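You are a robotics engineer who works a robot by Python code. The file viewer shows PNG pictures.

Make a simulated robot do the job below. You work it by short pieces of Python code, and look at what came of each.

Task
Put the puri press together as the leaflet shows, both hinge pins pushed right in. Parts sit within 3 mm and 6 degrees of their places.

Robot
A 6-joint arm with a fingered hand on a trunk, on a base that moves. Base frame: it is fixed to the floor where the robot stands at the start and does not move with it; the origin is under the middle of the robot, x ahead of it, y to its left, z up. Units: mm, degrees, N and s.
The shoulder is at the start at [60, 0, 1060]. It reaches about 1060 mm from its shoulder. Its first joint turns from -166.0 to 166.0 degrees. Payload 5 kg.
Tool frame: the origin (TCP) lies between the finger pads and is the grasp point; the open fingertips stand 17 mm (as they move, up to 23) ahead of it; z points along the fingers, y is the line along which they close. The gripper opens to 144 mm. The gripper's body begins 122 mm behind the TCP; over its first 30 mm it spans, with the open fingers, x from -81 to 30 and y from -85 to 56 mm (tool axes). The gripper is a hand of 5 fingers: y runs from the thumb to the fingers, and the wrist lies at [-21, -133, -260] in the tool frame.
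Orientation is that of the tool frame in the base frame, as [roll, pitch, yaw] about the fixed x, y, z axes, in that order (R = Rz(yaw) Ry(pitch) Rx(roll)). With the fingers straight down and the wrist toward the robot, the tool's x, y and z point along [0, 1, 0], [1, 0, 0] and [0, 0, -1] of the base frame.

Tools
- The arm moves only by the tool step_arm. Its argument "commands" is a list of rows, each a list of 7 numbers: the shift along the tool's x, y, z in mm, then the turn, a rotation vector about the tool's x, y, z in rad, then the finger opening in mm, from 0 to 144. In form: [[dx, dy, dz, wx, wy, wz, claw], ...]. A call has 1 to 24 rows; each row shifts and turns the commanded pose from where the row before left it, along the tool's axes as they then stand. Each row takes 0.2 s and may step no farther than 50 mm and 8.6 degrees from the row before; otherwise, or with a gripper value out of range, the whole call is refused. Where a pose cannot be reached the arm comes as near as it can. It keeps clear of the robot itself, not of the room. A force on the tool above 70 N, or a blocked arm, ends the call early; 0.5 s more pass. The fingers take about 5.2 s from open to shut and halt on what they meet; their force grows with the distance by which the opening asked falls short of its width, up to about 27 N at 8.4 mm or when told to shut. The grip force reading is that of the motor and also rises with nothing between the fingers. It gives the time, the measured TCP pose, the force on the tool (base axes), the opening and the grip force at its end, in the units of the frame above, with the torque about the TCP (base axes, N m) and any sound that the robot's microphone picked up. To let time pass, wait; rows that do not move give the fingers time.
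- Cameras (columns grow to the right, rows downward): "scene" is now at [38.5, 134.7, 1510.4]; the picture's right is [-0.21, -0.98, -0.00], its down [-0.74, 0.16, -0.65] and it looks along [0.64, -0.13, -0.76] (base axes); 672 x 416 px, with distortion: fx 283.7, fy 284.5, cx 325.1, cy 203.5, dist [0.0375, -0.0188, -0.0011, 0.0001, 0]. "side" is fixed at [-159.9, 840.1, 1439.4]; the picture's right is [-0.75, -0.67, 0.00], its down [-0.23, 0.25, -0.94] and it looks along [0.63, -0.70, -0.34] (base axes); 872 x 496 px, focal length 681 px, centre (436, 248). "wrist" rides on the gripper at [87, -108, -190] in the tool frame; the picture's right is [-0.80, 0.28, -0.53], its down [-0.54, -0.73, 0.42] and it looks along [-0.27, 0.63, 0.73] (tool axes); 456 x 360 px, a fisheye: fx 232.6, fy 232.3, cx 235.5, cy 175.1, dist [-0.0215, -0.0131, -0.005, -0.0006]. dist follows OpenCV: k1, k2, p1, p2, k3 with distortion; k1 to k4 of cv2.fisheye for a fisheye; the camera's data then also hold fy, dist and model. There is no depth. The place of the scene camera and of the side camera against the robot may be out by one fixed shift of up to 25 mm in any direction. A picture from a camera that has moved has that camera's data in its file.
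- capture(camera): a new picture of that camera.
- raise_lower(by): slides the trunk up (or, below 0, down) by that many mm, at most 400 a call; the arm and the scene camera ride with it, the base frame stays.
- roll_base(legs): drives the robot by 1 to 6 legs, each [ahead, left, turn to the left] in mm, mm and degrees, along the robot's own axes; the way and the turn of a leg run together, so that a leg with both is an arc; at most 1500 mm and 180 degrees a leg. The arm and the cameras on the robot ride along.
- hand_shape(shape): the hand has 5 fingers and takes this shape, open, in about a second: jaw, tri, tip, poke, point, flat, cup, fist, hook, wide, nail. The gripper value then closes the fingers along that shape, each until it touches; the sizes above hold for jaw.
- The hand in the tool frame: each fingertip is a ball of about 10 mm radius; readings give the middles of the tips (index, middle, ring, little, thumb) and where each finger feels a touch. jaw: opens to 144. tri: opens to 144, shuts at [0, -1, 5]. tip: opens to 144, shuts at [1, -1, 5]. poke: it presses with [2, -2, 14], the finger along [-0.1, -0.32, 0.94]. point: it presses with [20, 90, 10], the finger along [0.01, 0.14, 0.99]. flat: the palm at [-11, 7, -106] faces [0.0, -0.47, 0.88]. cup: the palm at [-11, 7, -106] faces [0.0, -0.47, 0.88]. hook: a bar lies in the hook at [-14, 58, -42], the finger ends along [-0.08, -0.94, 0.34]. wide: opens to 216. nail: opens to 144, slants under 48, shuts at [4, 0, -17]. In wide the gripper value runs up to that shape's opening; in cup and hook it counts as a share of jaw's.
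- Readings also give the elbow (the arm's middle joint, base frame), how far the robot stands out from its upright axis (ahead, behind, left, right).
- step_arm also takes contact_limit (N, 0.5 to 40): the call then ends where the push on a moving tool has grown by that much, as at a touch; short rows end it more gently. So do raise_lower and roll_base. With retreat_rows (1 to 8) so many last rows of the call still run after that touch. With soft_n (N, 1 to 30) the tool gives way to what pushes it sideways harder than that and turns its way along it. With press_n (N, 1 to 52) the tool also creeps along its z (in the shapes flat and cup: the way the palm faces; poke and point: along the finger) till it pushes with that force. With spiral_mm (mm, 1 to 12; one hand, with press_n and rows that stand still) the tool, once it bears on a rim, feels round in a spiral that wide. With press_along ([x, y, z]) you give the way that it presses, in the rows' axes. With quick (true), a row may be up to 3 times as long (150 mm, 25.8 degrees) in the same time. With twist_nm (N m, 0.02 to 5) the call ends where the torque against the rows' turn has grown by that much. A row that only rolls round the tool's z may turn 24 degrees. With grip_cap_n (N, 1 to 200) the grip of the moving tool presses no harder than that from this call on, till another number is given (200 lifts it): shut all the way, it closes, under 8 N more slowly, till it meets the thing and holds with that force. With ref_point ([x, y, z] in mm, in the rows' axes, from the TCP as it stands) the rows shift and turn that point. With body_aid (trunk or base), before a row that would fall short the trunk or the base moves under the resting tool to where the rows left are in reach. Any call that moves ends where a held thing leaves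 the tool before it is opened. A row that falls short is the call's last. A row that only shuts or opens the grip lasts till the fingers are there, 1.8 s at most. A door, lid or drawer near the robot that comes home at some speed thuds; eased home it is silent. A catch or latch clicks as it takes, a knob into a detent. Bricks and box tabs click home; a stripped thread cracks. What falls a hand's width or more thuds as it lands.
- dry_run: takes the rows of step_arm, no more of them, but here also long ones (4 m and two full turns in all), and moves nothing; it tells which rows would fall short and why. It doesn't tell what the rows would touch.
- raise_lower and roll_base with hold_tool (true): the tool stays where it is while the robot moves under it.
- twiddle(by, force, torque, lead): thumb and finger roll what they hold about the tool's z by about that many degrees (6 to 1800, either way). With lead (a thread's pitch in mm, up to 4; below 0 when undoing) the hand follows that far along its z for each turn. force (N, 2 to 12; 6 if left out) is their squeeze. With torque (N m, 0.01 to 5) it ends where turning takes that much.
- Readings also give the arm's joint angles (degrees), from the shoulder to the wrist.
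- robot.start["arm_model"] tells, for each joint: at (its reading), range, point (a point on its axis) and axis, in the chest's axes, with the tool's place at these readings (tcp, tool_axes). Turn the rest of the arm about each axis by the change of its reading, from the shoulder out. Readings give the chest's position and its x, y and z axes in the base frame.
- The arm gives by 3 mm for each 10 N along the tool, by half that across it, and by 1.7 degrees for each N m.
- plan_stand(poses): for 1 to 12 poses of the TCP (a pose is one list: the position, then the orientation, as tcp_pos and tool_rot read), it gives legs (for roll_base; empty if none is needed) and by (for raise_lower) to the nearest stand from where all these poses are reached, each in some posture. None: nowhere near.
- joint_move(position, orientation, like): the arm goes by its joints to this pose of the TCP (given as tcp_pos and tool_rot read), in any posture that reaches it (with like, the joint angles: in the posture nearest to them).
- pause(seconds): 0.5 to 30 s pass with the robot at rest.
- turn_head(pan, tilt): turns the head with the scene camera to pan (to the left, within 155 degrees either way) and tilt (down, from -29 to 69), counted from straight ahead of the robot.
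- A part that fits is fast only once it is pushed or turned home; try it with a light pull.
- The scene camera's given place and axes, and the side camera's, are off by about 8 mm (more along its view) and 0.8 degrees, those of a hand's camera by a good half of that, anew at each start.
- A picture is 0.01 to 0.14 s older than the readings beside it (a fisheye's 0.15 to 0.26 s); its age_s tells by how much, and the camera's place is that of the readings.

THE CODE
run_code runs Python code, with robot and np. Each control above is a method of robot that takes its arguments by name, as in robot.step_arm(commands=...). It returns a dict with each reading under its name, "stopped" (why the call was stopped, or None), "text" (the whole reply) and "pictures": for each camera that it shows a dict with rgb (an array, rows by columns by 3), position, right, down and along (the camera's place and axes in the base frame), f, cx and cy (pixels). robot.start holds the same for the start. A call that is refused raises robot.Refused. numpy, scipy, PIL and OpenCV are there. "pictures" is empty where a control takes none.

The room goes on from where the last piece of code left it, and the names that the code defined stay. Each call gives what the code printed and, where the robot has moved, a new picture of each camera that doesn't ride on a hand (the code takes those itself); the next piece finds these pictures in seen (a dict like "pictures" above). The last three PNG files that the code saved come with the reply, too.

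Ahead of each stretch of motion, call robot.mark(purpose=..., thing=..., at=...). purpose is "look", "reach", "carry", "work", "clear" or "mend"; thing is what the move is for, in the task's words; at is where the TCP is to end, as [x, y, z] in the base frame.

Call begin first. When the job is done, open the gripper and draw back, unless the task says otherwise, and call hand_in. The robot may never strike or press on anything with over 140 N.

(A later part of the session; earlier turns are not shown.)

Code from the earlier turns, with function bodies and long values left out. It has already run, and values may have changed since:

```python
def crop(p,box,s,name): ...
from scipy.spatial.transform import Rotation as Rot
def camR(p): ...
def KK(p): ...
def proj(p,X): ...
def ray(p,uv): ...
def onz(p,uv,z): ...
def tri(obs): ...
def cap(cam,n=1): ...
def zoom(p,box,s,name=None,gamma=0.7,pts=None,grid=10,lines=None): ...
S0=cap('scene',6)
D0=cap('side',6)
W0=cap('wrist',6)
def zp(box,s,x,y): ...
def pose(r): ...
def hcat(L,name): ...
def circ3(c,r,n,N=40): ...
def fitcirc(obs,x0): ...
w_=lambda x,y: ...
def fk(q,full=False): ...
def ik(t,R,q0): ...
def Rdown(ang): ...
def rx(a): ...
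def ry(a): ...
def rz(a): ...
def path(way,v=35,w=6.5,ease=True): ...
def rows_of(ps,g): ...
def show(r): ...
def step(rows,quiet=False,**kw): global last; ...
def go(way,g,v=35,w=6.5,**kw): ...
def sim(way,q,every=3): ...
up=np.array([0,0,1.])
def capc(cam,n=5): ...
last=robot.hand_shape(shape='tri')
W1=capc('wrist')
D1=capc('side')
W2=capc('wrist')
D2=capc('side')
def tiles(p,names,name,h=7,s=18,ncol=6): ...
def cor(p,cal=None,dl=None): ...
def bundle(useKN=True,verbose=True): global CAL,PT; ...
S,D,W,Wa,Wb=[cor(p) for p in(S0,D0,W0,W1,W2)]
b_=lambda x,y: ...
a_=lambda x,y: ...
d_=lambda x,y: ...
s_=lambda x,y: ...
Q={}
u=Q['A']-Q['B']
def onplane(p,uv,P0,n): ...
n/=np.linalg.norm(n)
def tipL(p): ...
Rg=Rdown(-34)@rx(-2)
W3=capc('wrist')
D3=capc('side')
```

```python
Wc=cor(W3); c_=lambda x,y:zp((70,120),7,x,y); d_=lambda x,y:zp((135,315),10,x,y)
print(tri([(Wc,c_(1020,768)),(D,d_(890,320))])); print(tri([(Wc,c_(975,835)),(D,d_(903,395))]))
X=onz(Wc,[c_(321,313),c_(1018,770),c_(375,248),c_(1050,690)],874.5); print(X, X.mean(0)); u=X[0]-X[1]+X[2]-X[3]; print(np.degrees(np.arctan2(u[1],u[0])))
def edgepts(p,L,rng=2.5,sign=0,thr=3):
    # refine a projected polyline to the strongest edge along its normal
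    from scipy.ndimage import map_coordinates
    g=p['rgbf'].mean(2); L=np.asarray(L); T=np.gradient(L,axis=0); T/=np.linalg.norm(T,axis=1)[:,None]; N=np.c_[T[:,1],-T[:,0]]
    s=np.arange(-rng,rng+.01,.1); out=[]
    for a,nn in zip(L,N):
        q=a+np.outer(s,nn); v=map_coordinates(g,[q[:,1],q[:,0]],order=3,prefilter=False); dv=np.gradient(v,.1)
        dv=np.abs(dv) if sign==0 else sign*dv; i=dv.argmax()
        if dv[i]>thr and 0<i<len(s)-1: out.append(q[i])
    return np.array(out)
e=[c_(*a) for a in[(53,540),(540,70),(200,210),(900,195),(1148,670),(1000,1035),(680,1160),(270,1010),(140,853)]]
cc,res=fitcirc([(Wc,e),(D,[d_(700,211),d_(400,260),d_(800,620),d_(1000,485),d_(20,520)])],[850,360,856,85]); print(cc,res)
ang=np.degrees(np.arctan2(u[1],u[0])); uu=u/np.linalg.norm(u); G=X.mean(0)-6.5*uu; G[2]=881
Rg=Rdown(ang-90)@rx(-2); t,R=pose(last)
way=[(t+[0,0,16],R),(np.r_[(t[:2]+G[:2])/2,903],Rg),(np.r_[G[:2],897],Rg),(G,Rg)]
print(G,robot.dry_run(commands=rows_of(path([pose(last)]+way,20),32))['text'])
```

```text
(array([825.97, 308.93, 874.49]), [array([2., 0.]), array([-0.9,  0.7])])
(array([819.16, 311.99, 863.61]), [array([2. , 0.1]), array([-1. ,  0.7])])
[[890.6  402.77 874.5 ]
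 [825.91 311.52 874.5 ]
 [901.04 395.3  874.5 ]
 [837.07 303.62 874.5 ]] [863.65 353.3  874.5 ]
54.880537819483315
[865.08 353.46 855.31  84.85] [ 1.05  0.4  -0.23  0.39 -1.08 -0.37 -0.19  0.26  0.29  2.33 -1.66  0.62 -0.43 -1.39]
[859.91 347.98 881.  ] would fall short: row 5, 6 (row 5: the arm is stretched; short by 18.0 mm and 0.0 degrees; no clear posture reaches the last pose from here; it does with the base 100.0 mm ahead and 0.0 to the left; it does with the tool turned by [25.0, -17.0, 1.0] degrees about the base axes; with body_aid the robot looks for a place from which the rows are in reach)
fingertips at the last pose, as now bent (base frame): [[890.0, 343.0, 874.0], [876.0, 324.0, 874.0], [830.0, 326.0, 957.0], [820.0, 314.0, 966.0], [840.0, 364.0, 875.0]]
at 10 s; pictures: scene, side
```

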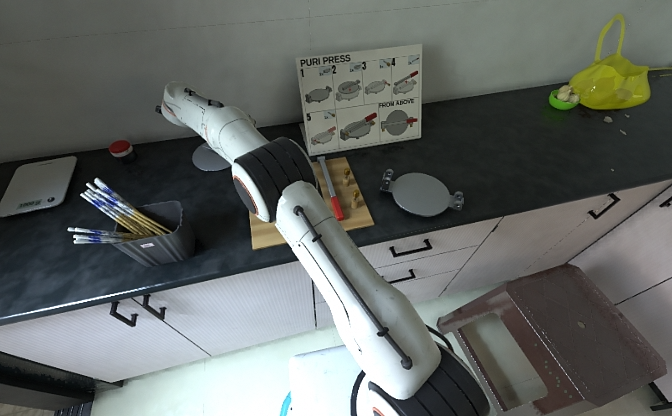

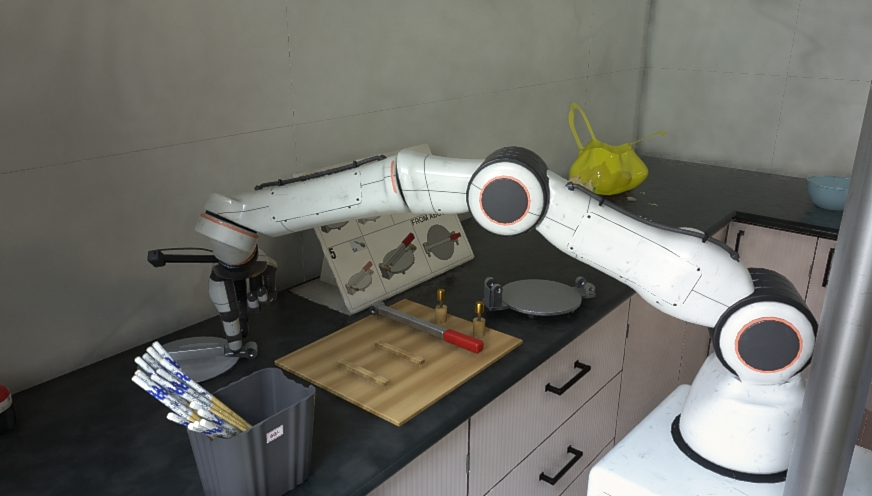

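```python
CH0=np.array([0,0,1059.4])
def Rins(a,d=d,phi=0):
    R=np.stack([-up,np.cross(d,-up),d],1); return R@rz(-a)
print('down in tool',Rins(25).T@-up)
for sh in([45,30,0],[0,130,0],[0,130,100]):
    CH=CH0+sh; print('=== stand',sh)
    print('plate',ik(G,Rg,last['joint angles'])); print('place',ik(np.array([545,-252,900]),Rdown(-30),[30,7,0,125,10,20,-10]))
    for tgt in((425,-303,882),(568,-147,906),(520,-120,906)):
        for seed in([76,38,0,141,62,109,56],[76,38,0,141,-118,-109,-124]):
            q,e=ik(np.array(tgt),Rins(22),seed); print(' ins',tgt,q.round(),round(e,1),fk(q,True)[2][5].round())
    for psi in(-60,-30,0,30,60,90):
        q,e=ik(np.array([636,-46,980]),Rdown(psi),[20,10,0,110,psi*.7,50,-psi*1.5-30]); q_,e_=ik(np.array([636,-46,980]),Rdown(psi),q+[0,0,0,0,-180,-2*q[5],180]);print(' pick',psi,q.round(),round(e,1),q_.round())
CH=CH0+[0,130,0]
for psi in(-30,0):
  for seed in([76,38,0,141,62,109,56],[76,38,0,141,-118,-109,-124]):
    qa,_=ik(np.array([636,-46,990]),Rdown(psi),[20,10,0,110,psi*.7,50,-psi*1.5-30]); qb,_=ik(np.array([410,-295,930]),Rins(22),seed); tot=0; Rp=None
    for s in np.linspace(0,1,9):
        T,RR=fk(qa+(qb-qa)*s)
        if Rp is not None: tot+=np.degrees(Rot.from_matrix(Rp.T@RR).magnitude())
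        Rp=RR; print(psi,T.round(),RR[:,2],round(tot))
```

```text
down in tool [0.91 0.42 0.  ]
=== stand [45, 30, 0]
plate (array([-31.39,  60.19,   0.  ,  44.34, -61.09,  75.48,  59.75]), np.float64(6.561307558555945e-13))
place (array([ 36.73,   3.99,   0.  , 128.76,  18.14,  12.94, -29.64]), np.float64(4.749484030664064e-13))
 ins (425, -303, 882) [ 83.  29.   0. 143.  63.  92.  54.] 0.0 [ 142. -273.  952.]
 ins (425, -303, 882) [ 83.  29.   0. 142. -63. -92. -72.] 0.0 [ 142. -273.  952.]
 ins (568, -147, 906) [ 39.  19.   0. 155. 109.  87.  51.] 0.0 [ 285. -117.  976.]
 ins (568, -147, 906) [ 39.  19.   0. 155. -20. -87. -79.] 0.0 [ 285. -117.  976.]
 ins (520, -120, 906) [ 42.  17.   0. 163. 105.  92.  44.] 0.0 [237. -90. 976.]
 ins (520, -120, 906) [ 42.  17.   0. 163. -20. -92. -81.] 0.0 [237. -90. 976.]
 pick -60 [ -4.   5.   0. 114. -60.  60.  73.] 0.0 [  -4.    5.    0.  114. -208.  -60.  285.]
 pick -30 [  4.  -1.   0. 122. -41.  34.  42.] 0.0 [   4.   -1.    0.  122. -204.  -34.  239.]
 pick 0 [ 14.  -1.   0. 121.  13.  29. -37.] 0.0 [  14.   -1.    0.  121. -153.  -29.  158.]
 pick 30 [ 21.   6.   0. 113.  29.  51. -91.] 0.0 [  21.    6.    0.  113. -124.  -51.  116.]
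 pick 60 [  23.   17.    0.  100.   20.   77. -123.] 0.0 [  23.   17.    0.  100. -117.  -77.  100.]
 pick 90 [  21.   27.    0.   85.    3.  102. -151.] 0.0 [  21.   27.    0.   85. -114. -102.   92.]
=== stand [0, 130, 0]
plate (array([-22.79,  58.63,   0.  ,  47.15, -57.63,  67.81,  55.91]), np.float64(9.153645319542894e-12))
place (array([ 42.96,  17.69,   0.  , 110.8 ,  22.51,  19.72, -41.81]), np.float64(3.93750358478076e-10))
 ins (425, -303, 882) [ 79.  35.   0. 125.  65.  90.  66.] 0.0 [ 142. -273.  952.]
 ins (425, -303, 882) [ 79.  35.   0. 125. -62. -90. -61.] 0.0 [ 142. -273.  952.]
 ins (568, -147, 906) [ 48.  26.   0. 139. 100.  81.  62.] 0.0 [ 285. -117.  976.]
 ins (568, -147, 906) [ 48.  26.   0. 139. -34. -81. -72.] 0.0 [ 285. -117.  976.]
 ins (520, -120, 906) [ 51.  22.   0. 147.  97.  85.  57.] 0.0 [237. -90. 976.]
 ins (520, -120, 906) [ 51.  22.   0. 147. -34. -85. -74.] 0.0 [237. -90. 976.]
 pick -60 [  8.  12.   0. 105. -55.  53.  63.] 0.0 [   8.   12.    0.  105. -208.  -53.  271.]
 pick -30 [ 16.   8.   0. 111. -27.  30.  21.] 0.0 [  16.    8.    0.  111. -192.  -30.  217.]
 pick 0 [ 24.  11.   0. 107.  20.  35. -54.] 0.0 [  24.   11.    0.  107. -142.  -35.  144.]
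 pick 30 [ 29.  19.   0.  97.  25.  60. -98.] 0.0 [  29.   19.    0.   97. -123.  -60.  114.]
 pick 60 [  30.   30.    0.   81.   13.   88. -128.] 0.0 [  30.   30.    0.   81. -115.  -88.  103.]
 pick 90 [  27.   42.    0.   62.   -6.  116. -159.] 0.0 [  27.   72.    0.    8.  -54. -180.  166.]
=== stand [0, 130, 100]
plate (array([-22.79,  65.52,   0.  ,  48.91, -59.19,  59.91,  65.4 ]), np.float64(4.3006346989952026e-13))
place (array([ 42.95,  28.04,   0.  , 112.8 ,  67.42,   9.57, -82.42]), np.float64(5.507187550748352e-11))
 ins (425, -303, 882) [ 79.  52.   0. 118.  67.  91.  56.] 0.0 [ 142. -273.  952.]
 ins (425, -303, 882) [ 79.  52.   0. 118. -59. -91. -71.] 0.0 [ 142. -273.  952.]
 ins (568, -147, 906) [ 48.  45.   0. 133. 100.  90.  48.] 0.0 [ 285. -117.  976.]
 ins (568, -147, 906) [ 48.  45.   0. 133. -27. -90. -79.] 0.0 [ 285. -117.  976.]
 ins (520, -120, 906) [ 51.  44.   0. 140.  96.  95.  40.] 0.0 [237. -90. 976.]
 ins (520, -120, 906) [ 51.  44.   0. 140. -27. -95. -83.] 0.0 [237. -90. 976.]
 pick -60 [  8.  20.   0. 110. -63.  42.  81.] 0.0 [   8.   20.    0.  110. -221.  -42.  283.]
 pick -30 [ 16.  17.   0. 116. -41.  16.  43.] 0.0 [  16.   17.    0.  116. -212.  -16.  231.]
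 pick 0 [ 24.  19.   0. 113.  40.  23. -70.] 0.0 [  24.   19.    0.  113. -128.  -23.  122.]
 pick 30 [  29.   26.    0.  102.   36.   50. -107.] 0.0 [  29.   26.    0.  102. -117.  -50.   99.]
 pick 60 [  30.   36.    0.   86.   20.   77. -132.] 0.0 [  30.   36.    0.   86. -117.  -77.   91.]
 pick 90 [  27.   46.    0.   68.    0.  103. -158.] 0.0 [  27.  103.    0.  -34.  -49. -180.  174.]
-30 [636. -46. 990.] [ 0. -0. -1.] 0
-30 [581. -69. 937.] [-0.01  0.31 -0.95] 29
-30 [537. -78. 902.] [ 0.11  0.56 -0.82] 58
-30 [508. -81. 884.] [ 0.34  0.69 -0.64] 87
-30 [493. -91. 880.] [ 0.6   0.66 -0.44] 117
-30 [ 486. -116.  886.] [ 0.84  0.48 -0.26] 145
-30 [ 477. -160.  900.] [ 0.98  0.19 -0.12] 174
-30 [ 454. -222.  916.] [ 0.99 -0.16 -0.03] 202
-30 [ 410. -295.  930.] [ 0.87 -0.5  -0.  ] 230
-30 [636. -46. 990.] [ 0. -0. -1.] 0
-30 [ 630. -147.  974.] [ 0.03 -0.25 -0.97] 18
-30 [ 612. -232.  962.] [ 0.09 -0.47 -0.88] 36
-30 [ 588. -296.  952.] [ 0.17 -0.63 -0.75] 54
-30 [ 559. -339.  941.] [ 0.29 -0.74 -0.61] 72
-30 [ 526. -359.  932.] [ 0.44 -0.77 -0.47] 88
-30 [ 491. -357.  925.] [ 0.6  -0.73 -0.32] 104
-30 [ 453. -335.  923.] [ 0.75 -0.64 -0.17] 120
-30 [ 410. -295.  930.] [ 0.87 -0.5  -0.  ] 135
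0 [636. -46. 990.] [ 0. -0. -1.] 0
0 [599. -51. 958.] [-0.02  0.37 -0.93] 31
0 [574. -58. 944.] [ 0.11  0.67 -0.74] 63
0 [557. -76. 940.] [ 0.35  0.8  -0.48] 94
0 [ 544. -107.  942.] [ 0.63  0.74 -0.22] 126
0 [ 526. -150.  944.] [ 0.86  0.51 -0.02] 157
0 [ 498. -200.  943.] [0.98 0.16 0.09] 188
0 [ 459. -250.  938.] [ 0.98 -0.2   0.09] 218
0 [ 410. -295.  930.] [ 0.87 -0.5  -0.  ] 248
0 [636. -46. 990.] [ 0. -0. -1.] 0
0 [ 605. -188.  962.] [-0.01 -0.34 -0.94] 20
0 [ 567. -304.  956.] [-0.01 -0.61 -0.79] 38
0 [ 532. -385.  962.] [ 0.04 -0.8  -0.59] 55
0 [ 505. -431.  967.] [ 0.15 -0.9  -0.4 ] 71
0 [ 485. -442.  965.] [ 0.32 -0.92 -0.24] 87
0 [ 466. -420.  954.] [ 0.52 -0.85 -0.13] 102
0 [ 443. -369.  940.] [ 0.71 -0.7  -0.06] 116
0 [ 410. -295.  930.] [ 0.87 -0.5  -0.  ] 131
at 10 s; pictures: none, as the robot has not moved
```

```python
robot.mark(purpose='mend',thing='top plate',at=[860,348,878])
t,R=pose(last)
go([(t+[0,0,14],R),(t+[4,10,28],R)],32,v=20)
last=robot.roll_base(legs=[[0,170,0]],hold_tool=True); print(last['text'])
W4=capc('wrist'); D4=capc('side')
Wd=cor(W4)
L=[proj(Wd,X[[0,1,3,2,0]]),proj(Wd,circ3(cc[:3],cc[3],up))]
zoom(W4,(70,120,270,305),6,'a.png',gamma=.8,lines=L)
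```

```text
{'stopped': None, 'time': 11.0, 'tcp_pos': [837.4, 294.0, 908.7], 'tool_rot': [177.8, 0.0, 56.1], 'ft_force': [0.4, -0.2, -0.1], 'moment': [0.03, 0.01, -0.03], 'grip_width': 30.8, 'grip_force': 0.1, 'fingertips': [[12.4, 25.3, 6.5], [-11.7, 26.0, 6.0], [-35.4, -10.5, -78.1], [-51.8, -10.8, -86.4], [-0.3, -27.3, 3.9]], 'joint angles': [-28.9, 59.8, 0.0, 41.0, -59.8, 76.1, 54.0]}
{"joints allow a turn about the tool's z of": [10.0, -100.0]}
time: 15.0
tcp_pos: [836.5, 295.9, 908.9]
tool_rot: [177.8, 0.0, 56.1]
ft_force: [0.7, 0.2, 0.8]
moment: [0.01, 0.01, -0.01]
grip_width: 30.8
grip_force: 0.1
shape: tri
fingertips: [[12.4, 25.3, 6.5], [-11.7, 26.0, 6.0], [-35.4, -10.5, -78.1], [-51.8, -10.8, -86.4], [-0.3, -27.3, 3.9]]
joint angles: [-16.0, 44.5, 0.0, 67.8, -55.5, 55.7, 57.8]
elbow: [322.1, 247.2, 1283.8]
trunk travel left (down, up): [-469.0, 121.0]
robot x, y, heading: [-1.0, 170.0, 0.1]
stands out: [903.0, 319.0, 319.0, 319.0]
chest position: [1.3, 173.1, 1060.2]
chest axes: [[1.0, 0.0, -0.0017], [0.0, 1.0, -0.0008], [0.0017, 0.0008, 1.0]]
head pan, tilt: [-11.9, 49.4]
at 15 s; pictures: scene, side, a.png
```

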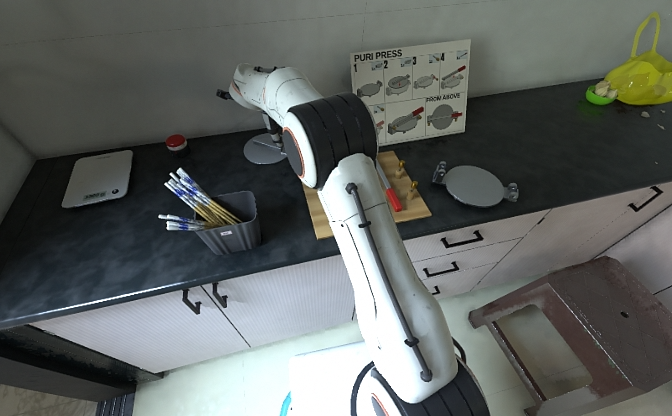

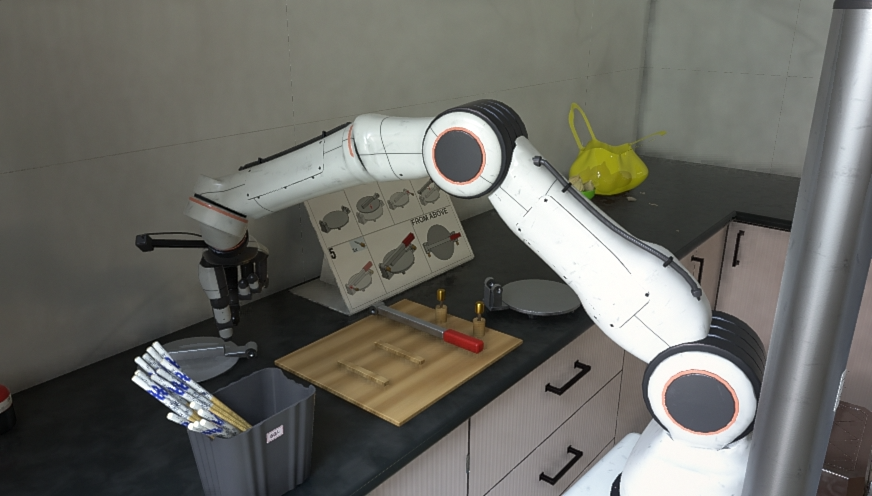

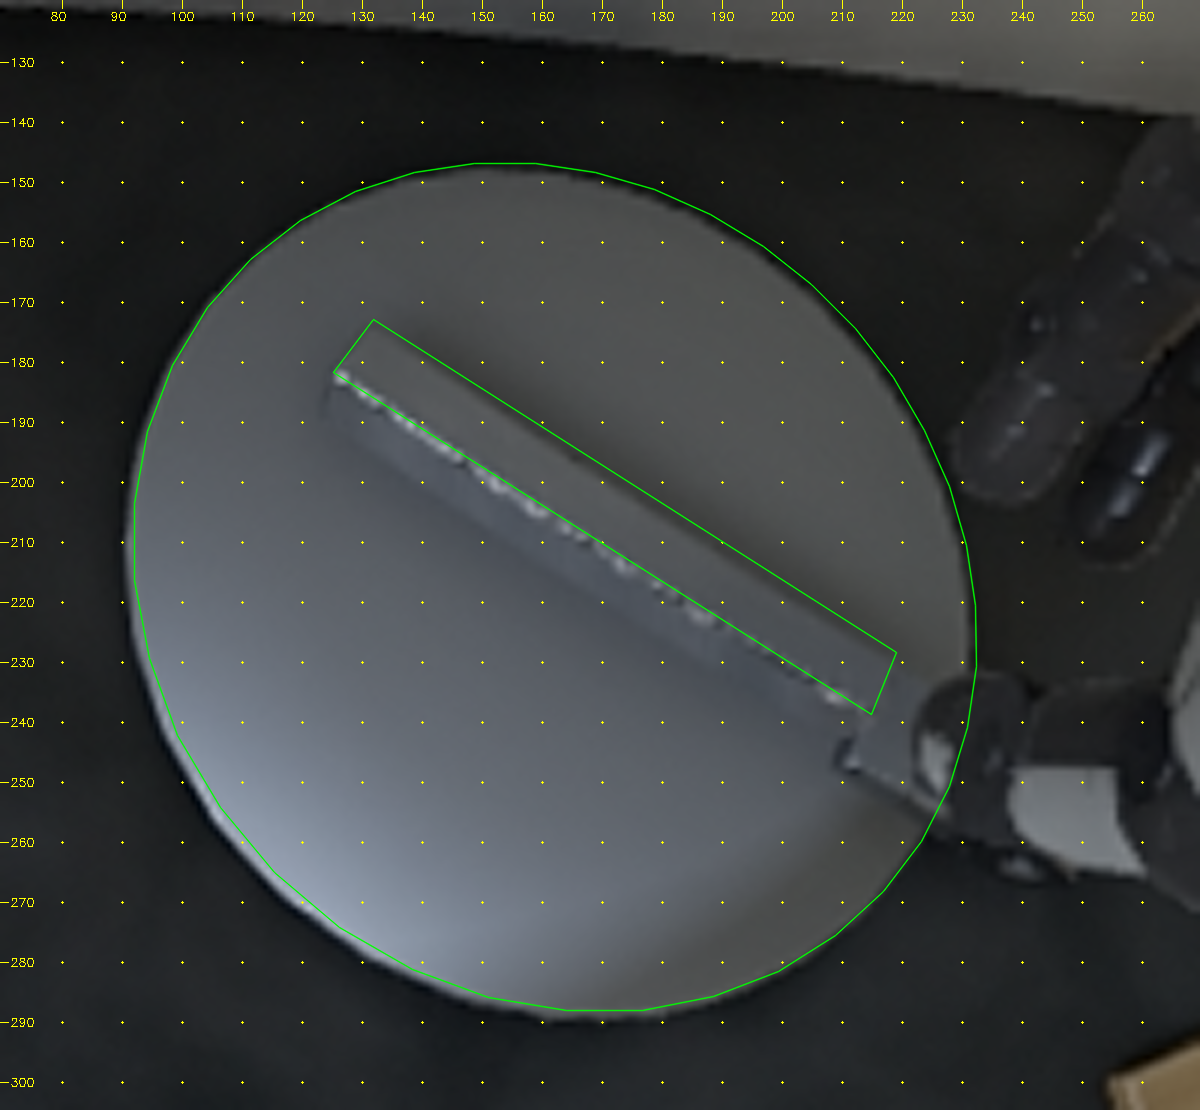

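```python
robot.mark(purpose='reach',thing='top plate',at=[859,348,877])
G=np.array([859.2,348.0,880]); Rg=Rdown(-35)@rx(-1.5)
go([((854,339,902),Rg),((G[0],G[1],890),Rg),(G,Rg)],32,v=22)
step([[0,0,1.5,0,0,0,32]]*5,contact_limit=2)
W5=capc('wrist'); D5=capc('side')
hcat([zoom(W5,(130,120,300,300),5,lines=[proj(cor(W5),X[[0,1,3,2,0]])],gamma=.6),zoom(D5,(135,300,265,395),6,gamma=.6)],'a.png')
```

```text
{'stopped': None, 'time': 16.5, 'tcp_pos': [859.7, 351.2, 878.9], 'tool_rot': [178.6, -0.2, 55.4], 'ft_force': [1.1, -0.6, -0.9], 'moment': [0.01, -0.01, 0.0], 'grip_width': 30.8, 'grip_force': 0.1, 'fingertips': [[12.4, 25.3, 6.5], [-11.7, 26.0, 6.0], [-35.4, -10.5, -78.1], [-51.8, -10.8, -86.4], [-0.3, -27.3, 3.9]], 'joint angles': [-19.5, 54.4, 0.0, 54.6, -55.8, 62.2, 56.6]}
{"joints allow a turn about the tool's z of": [20.0, -40.0]}
{'stopped': "stopped in row 4: the force on the tool changed by as much as was asked; the commanded pose now lies on the row's line, as far along as the tool got", 'time': 17.8, 'tcp_pos': [859.3, 349.5, 877.6], 'tool_rot': [178.6, -0.3, 55.4], 'ft_force': [0.7, -0.5, 1.5], 'moment': [-0.03, 0.01, -0.03], 'grip_width': 30.8, 'grip_force': 0.2, 'fingertips': [[12.4, 25.3, 6.5], [-11.7, 26.0, 6.0], [-35.4, -10.5, -78.1], [-51.8, -10.8, -86.4], [-0.3, -27.3, 3.9]], 'joint angles': [-19.4, 54.4, 0.0, 54.8, -55.7, 61.8, 56.9]}
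{'touch': [None, None, None, None, [5.5, -31.6, 17.5]], "joints allow a turn about the tool's z of": [20.0, -40.0], 'stopped in row 4': "the force on the tool changed by as much as was asked; the commanded pose now lies on the row's line, as far along as the tool got"}
[(900, 850, 3), (570, 780, 3)]
at 18 s; pictures: scene, side, a.png
```

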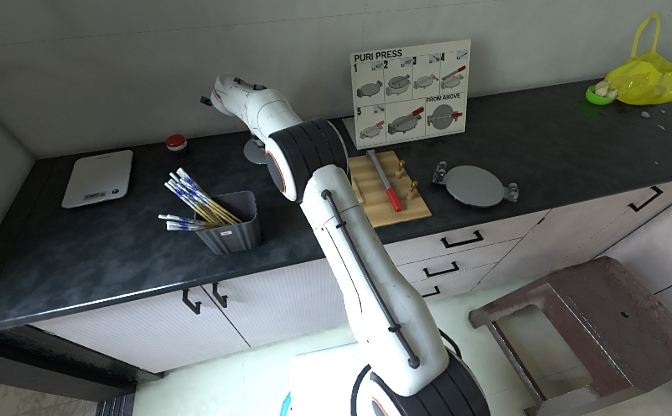

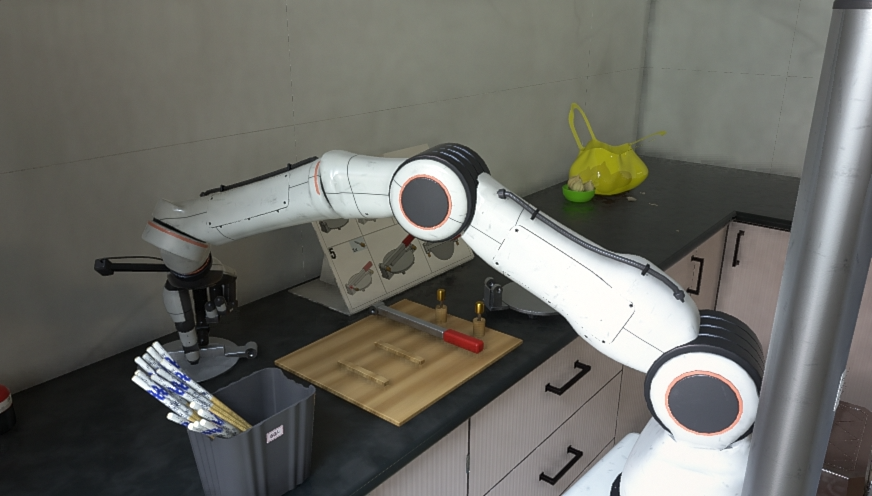

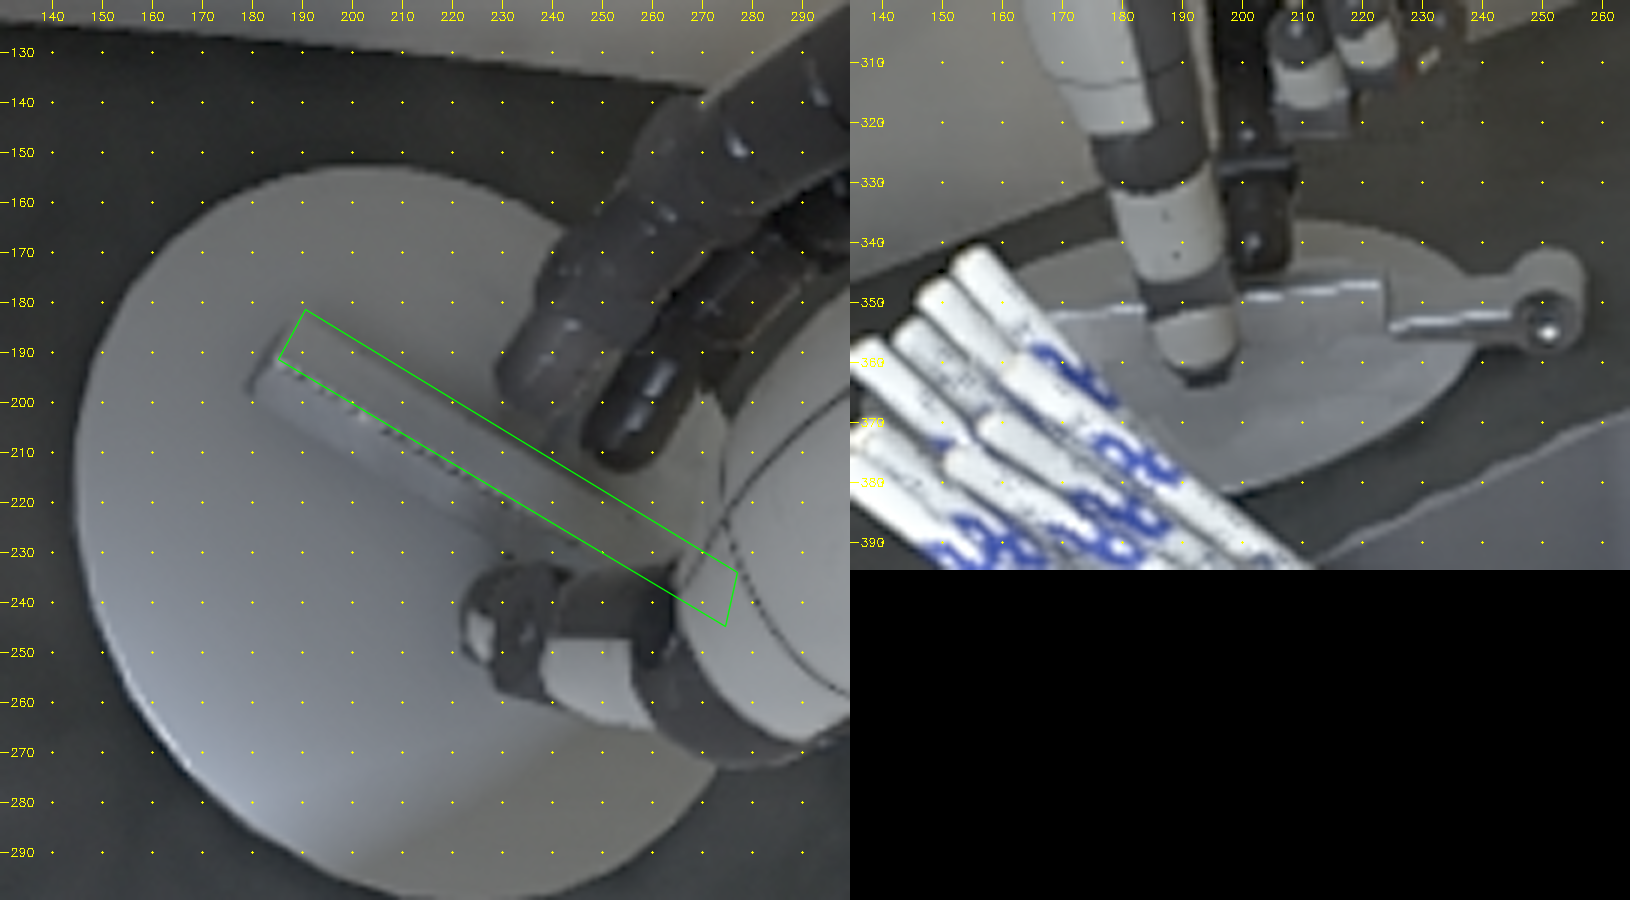

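```python
step([[0,0,0,0,0,0,0]]*2)
print(last['text'])
robot.mark(purpose='carry',thing='top plate',at=[543,-259,898])
step([[0,0,-3,0,0,0,0],[0,0,-6,0,0,0,0],[0,0,-10,0,0,0,0],[-2,0,-10,0,0,0,0],[-3,0,-6,0,0,0,0]])
W6=capc('wrist'); D6=capc('side')
hcat([zoom(W6,(130,120,300,310),5,gamma=.6),zoom(D6,(135,280,275,395),6,gamma=.6)],'a.png')
```

```text
{'stopped': None, 'time': 19.7, 'tcp_pos': [858.5, 348.9, 876.7], 'tool_rot': [178.7, -0.2, 55.3], 'ft_force': [-1.7, 0.6, -1.2], 'moment': [0.01, 0.05, 0.02], 'grip_width': 8.7, 'grip_force': 26.7, 'fingertips': [[13.0, 14.7, 4.9], [-11.7, 12.8, 4.6], [-35.6, -8.6, -87.5], [-51.9, -8.8, -95.6], [0.2, -15.6, 3.0]], 'joint angles': [-19.5, 54.5, 0.0, 54.8, -55.7, 61.9, 56.9]}
{'mean force': [-0.5, 0.29, 0.56], 'touch': [[13.2, 7.7, 4.3], [-12.2, 7.1, 5.1], None, None, [1.5, -8.9, 5.5]], "joints allow a turn about the tool's z of": [20.0, -40.0]}
time: 19.7
tcp_pos: [858.5, 348.9, 876.7]
tool_rot: [178.7, -0.2, 55.3]
ft_force: [-1.7, 0.6, -1.2]
mean force: [-0.5, 0.29, 0.56]
moment: [0.01, 0.05, 0.02]
grip_width: 8.7
grip_force: 26.7
shape: tri
fingertips: [[13.0, 14.7, 4.9], [-11.7, 12.8, 4.6], [-35.6, -8.6, -87.5], [-51.9, -8.8, -95.6], [0.2, -15.6, 3.0]]
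touch: [[13.2, 7.7, 4.3], [-12.2, 7.1, 5.1], -, -, [1.5, -8.9, 5.5]]
joint angles: [-19.5, 54.5, 0.0, 54.8, -55.7, 61.9, 56.9]
elbow: [350.9, 274.7, 1236.9]
joints allow a turn about the tool's z of: [20.0, -40.0]
trunk travel left (down, up): [-469.0, 121.0]
robot x, y, heading: [-1.0, 169.9, 0.1]
stands out: [918.0, 319.0, 341.0, 319.0]
chest position: [1.4, 173.4, 1060.1]
chest axes: [[1.0, 0.0001, -0.0018], [-0.0001, 1.0, -0.0011], [0.0018, 0.0011, 1.0]]
head pan, tilt: [-11.9, 49.4]
{'stopped': None, 'time': 21.1, 'tcp_pos': [856.0, 344.6, 913.2], 'tool_rot': [178.4, -0.2, 55.3], 'ft_force': [-0.1, 0.5, -4.5], 'moment': [0.01, 0.0, 0.01], 'grip_width': 8.9, 'grip_force': 27.4, 'fingertips': [[13.0, 14.7, 4.9], [-12.1, 14.1, 5.0], [-35.1, -6.1, -93.1], [-52.2, -8.0, -100.1], [-0.1, -14.6, 4.1]], 'joint angles': [-19.2, 51.2, 0.0, 55.4, -55.2, 64.0, 54.0]}
{'touch': [[13.5, 8.2, 5.5], [-12.2, 5.9, 5.2], None, None, [0.0, -7.7, 4.4]], "joints allow a turn about the tool's z of": [20.0, -100.0]}
[(950, 850, 3), (690, 840, 3)]
at 21 s; pictures: scene, side, a.png
```

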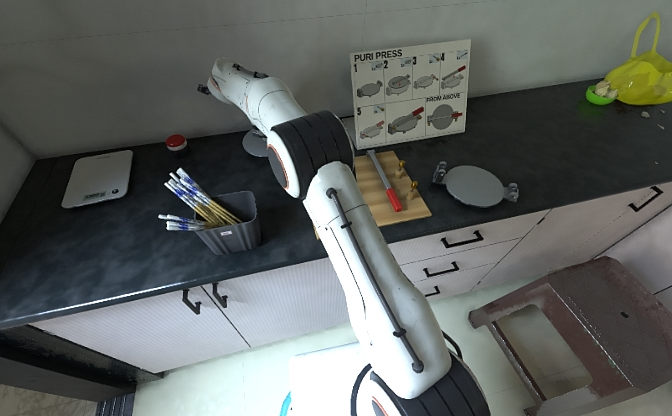

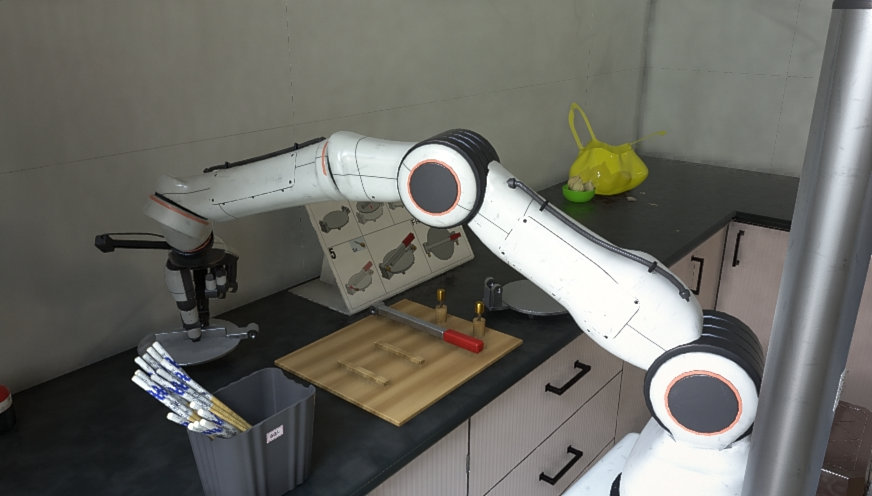

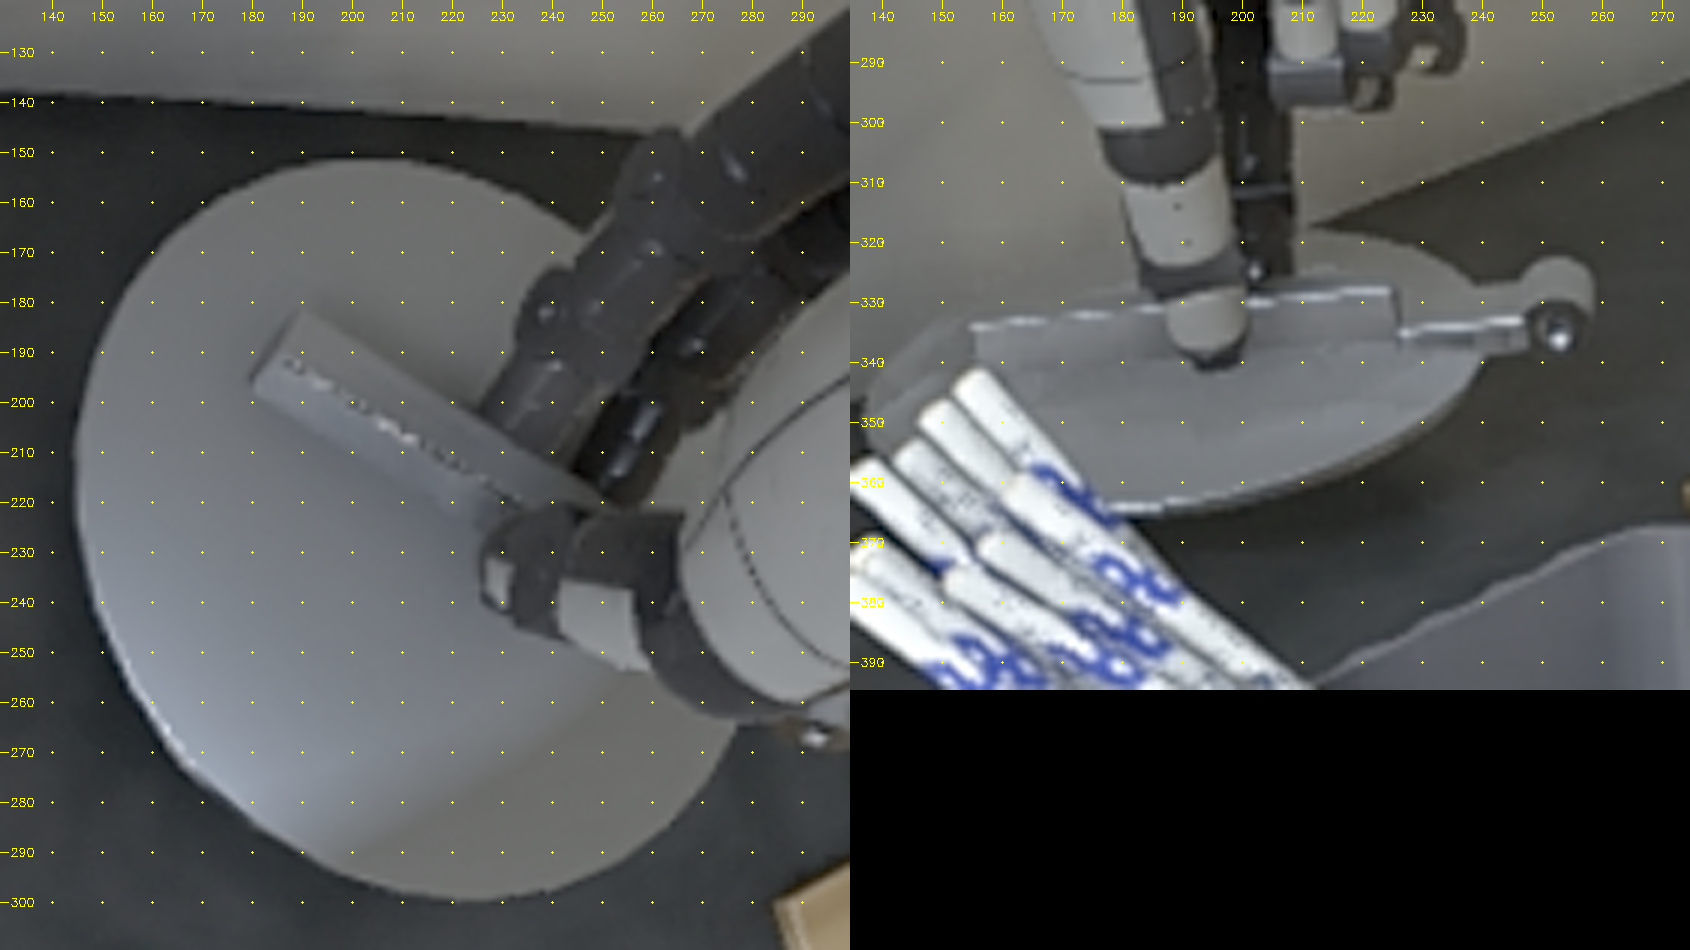

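```python
Rp=Rdown(-30)@rx(-1.5)
way=[((760,250,962),Rdown(-34)@rx(-1.5)),((610,-40,978),Rp),((552,-230,968),Rp),((543,-259,948),Rp)]
rows=rows_of(path([pose(last)]+way,v=34),0); print(len(rows)); print(robot.dry_run(commands=rows[:24])['text'])
step(rows)
W7=capc('wrist'); D7=capc('side'); S7=capc('scene')
zoom(W7,(90,130,320,330),6,'a.png',gamma=.6)
hcat([zoom(D7,(470,225,610,330),6,gamma=.6),zoom(S7,(425,125,535,215),7,gamma=.6)],'b.png')
```

```text
23
every row is in reach
fingertips at the last pose, as now bent (base frame): [[559.0, -253.0, 944.0], [546.0, -275.0, 944.0], [515.0, -283.0, 1041.0], [505.0, -297.0, 1048.0], [527.0, -250.0, 944.0]]
{'stopped': None, 'time': 26.2, 'tcp_pos': [539.5, -257.1, 949.1], 'tool_rot': [178.8, 0.5, 59.7], 'ft_force': [-0.5, -1.5, -5.0], 'moment': [-0.02, 0.0, -0.01], 'grip_width': 8.8, 'grip_force': 26.6, 'fingertips': [[13.0, 14.7, 4.9], [-12.1, 14.1, 5.0], [-35.1, -6.1, -93.1], [-52.2, -8.0, -100.1], [-0.1, -14.6, 4.1]], 'joint angles': [47.2, 17.1, 0.0, 104.1, 18.5, 27.5, -44.3]}
{'touch': [[13.5, 6.3, 4.7], [-11.7, 6.1, 5.3], None, None, [-0.1, -7.4, 3.4]], "joints allow a turn about the tool's z of": [0.0, -100.0]}
[(630, 840, 3), (630, 770, 3)]
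at 26 s; pictures: scene, side, a.png, b.png
```

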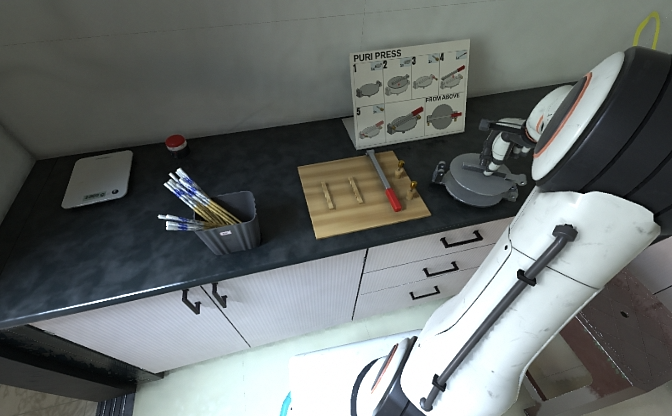

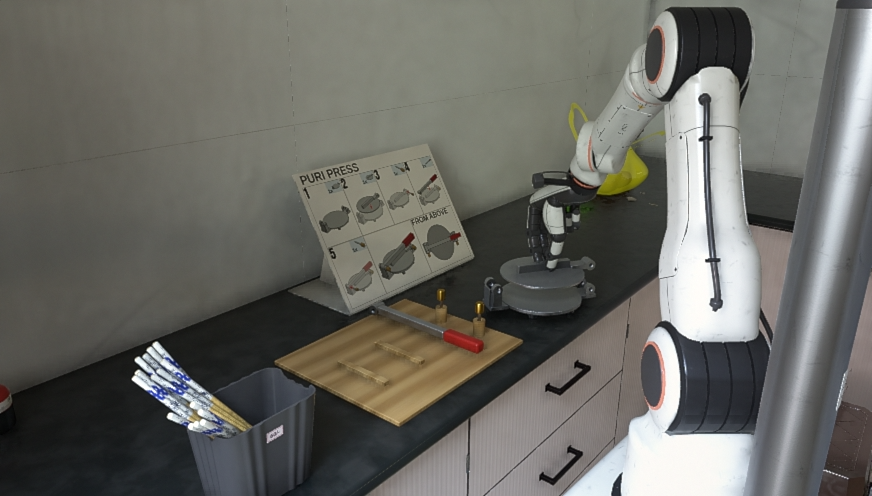

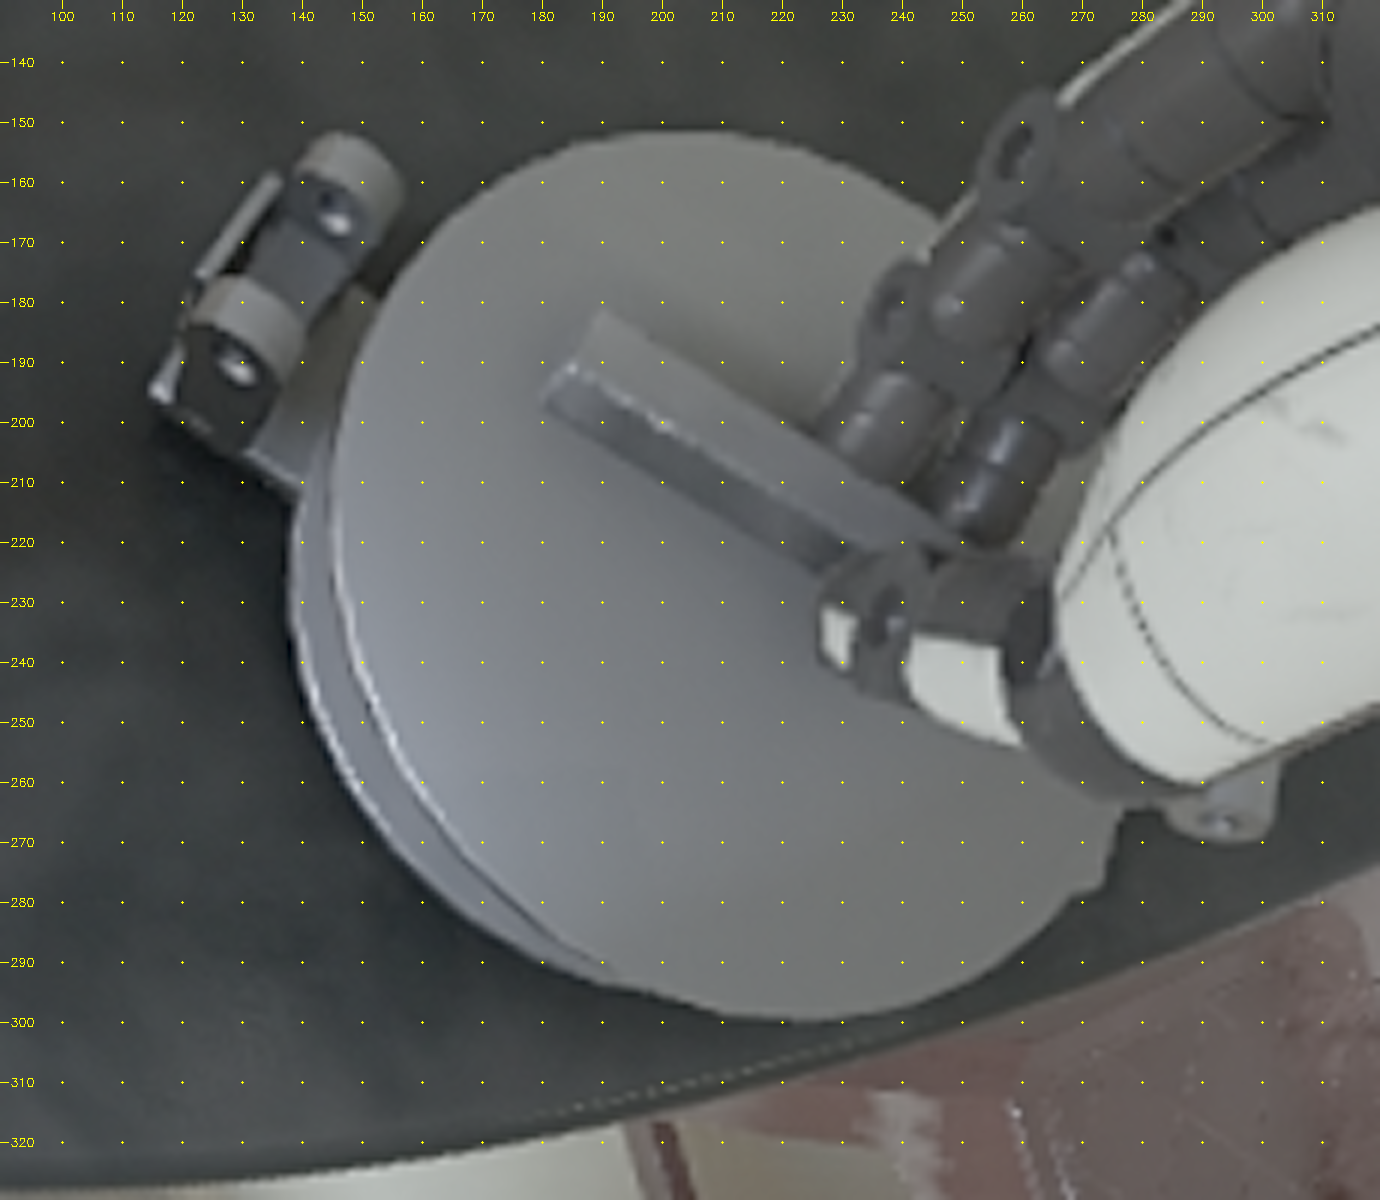

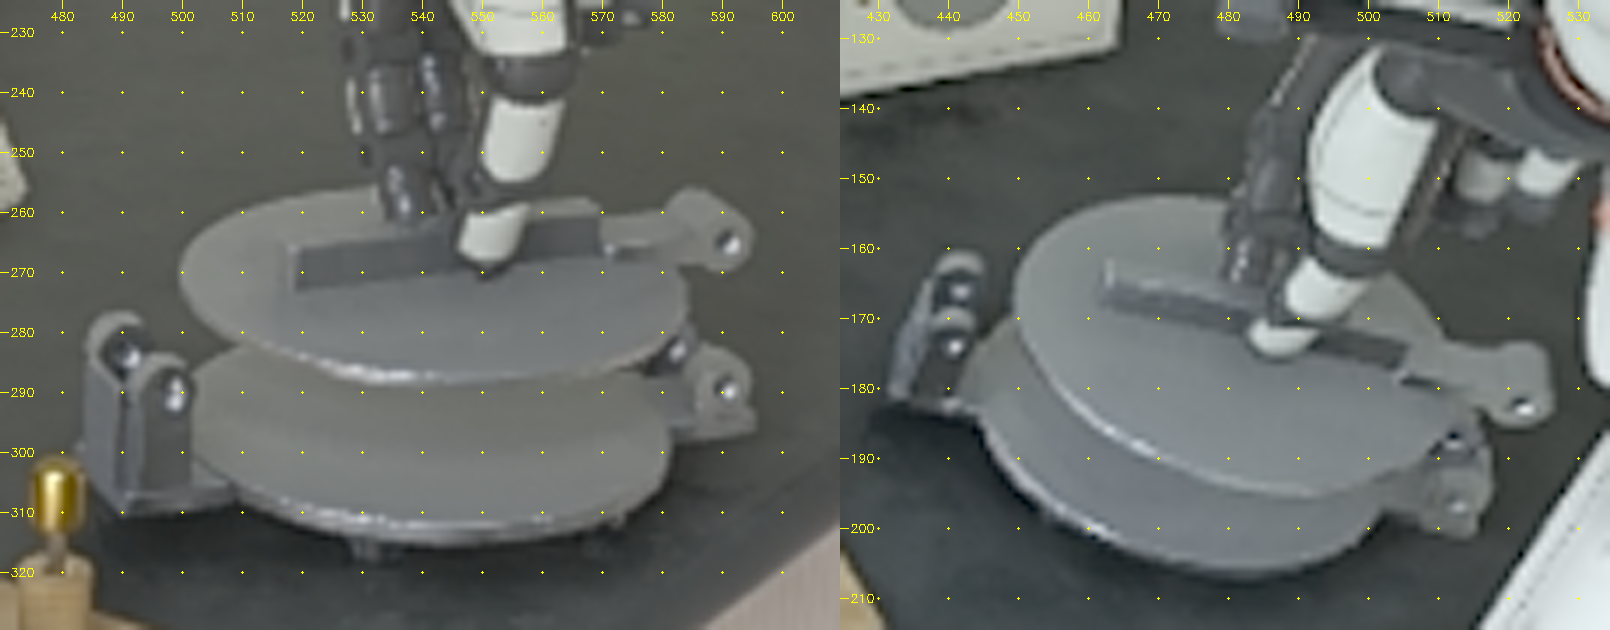

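```python
nm=['c_fl','c_fr','c_nr','c_nl','pinfar','pinnear','l_tr','l_br','l_red4','l_red6','l_red7','l_arrow2','l_pin5','l_pin3','l_arr5','h1l','h1r','h2l']
f1=tiles(W7,nm,'a.png',h=10,s=11); f2=tiles(S7,nm,'b.png',s=15)
zoom(W7,(0,0,456,360),3,'c.png',grid=0)
```

```text
at 26 s; pictures: a.png, b.png, c.png
```

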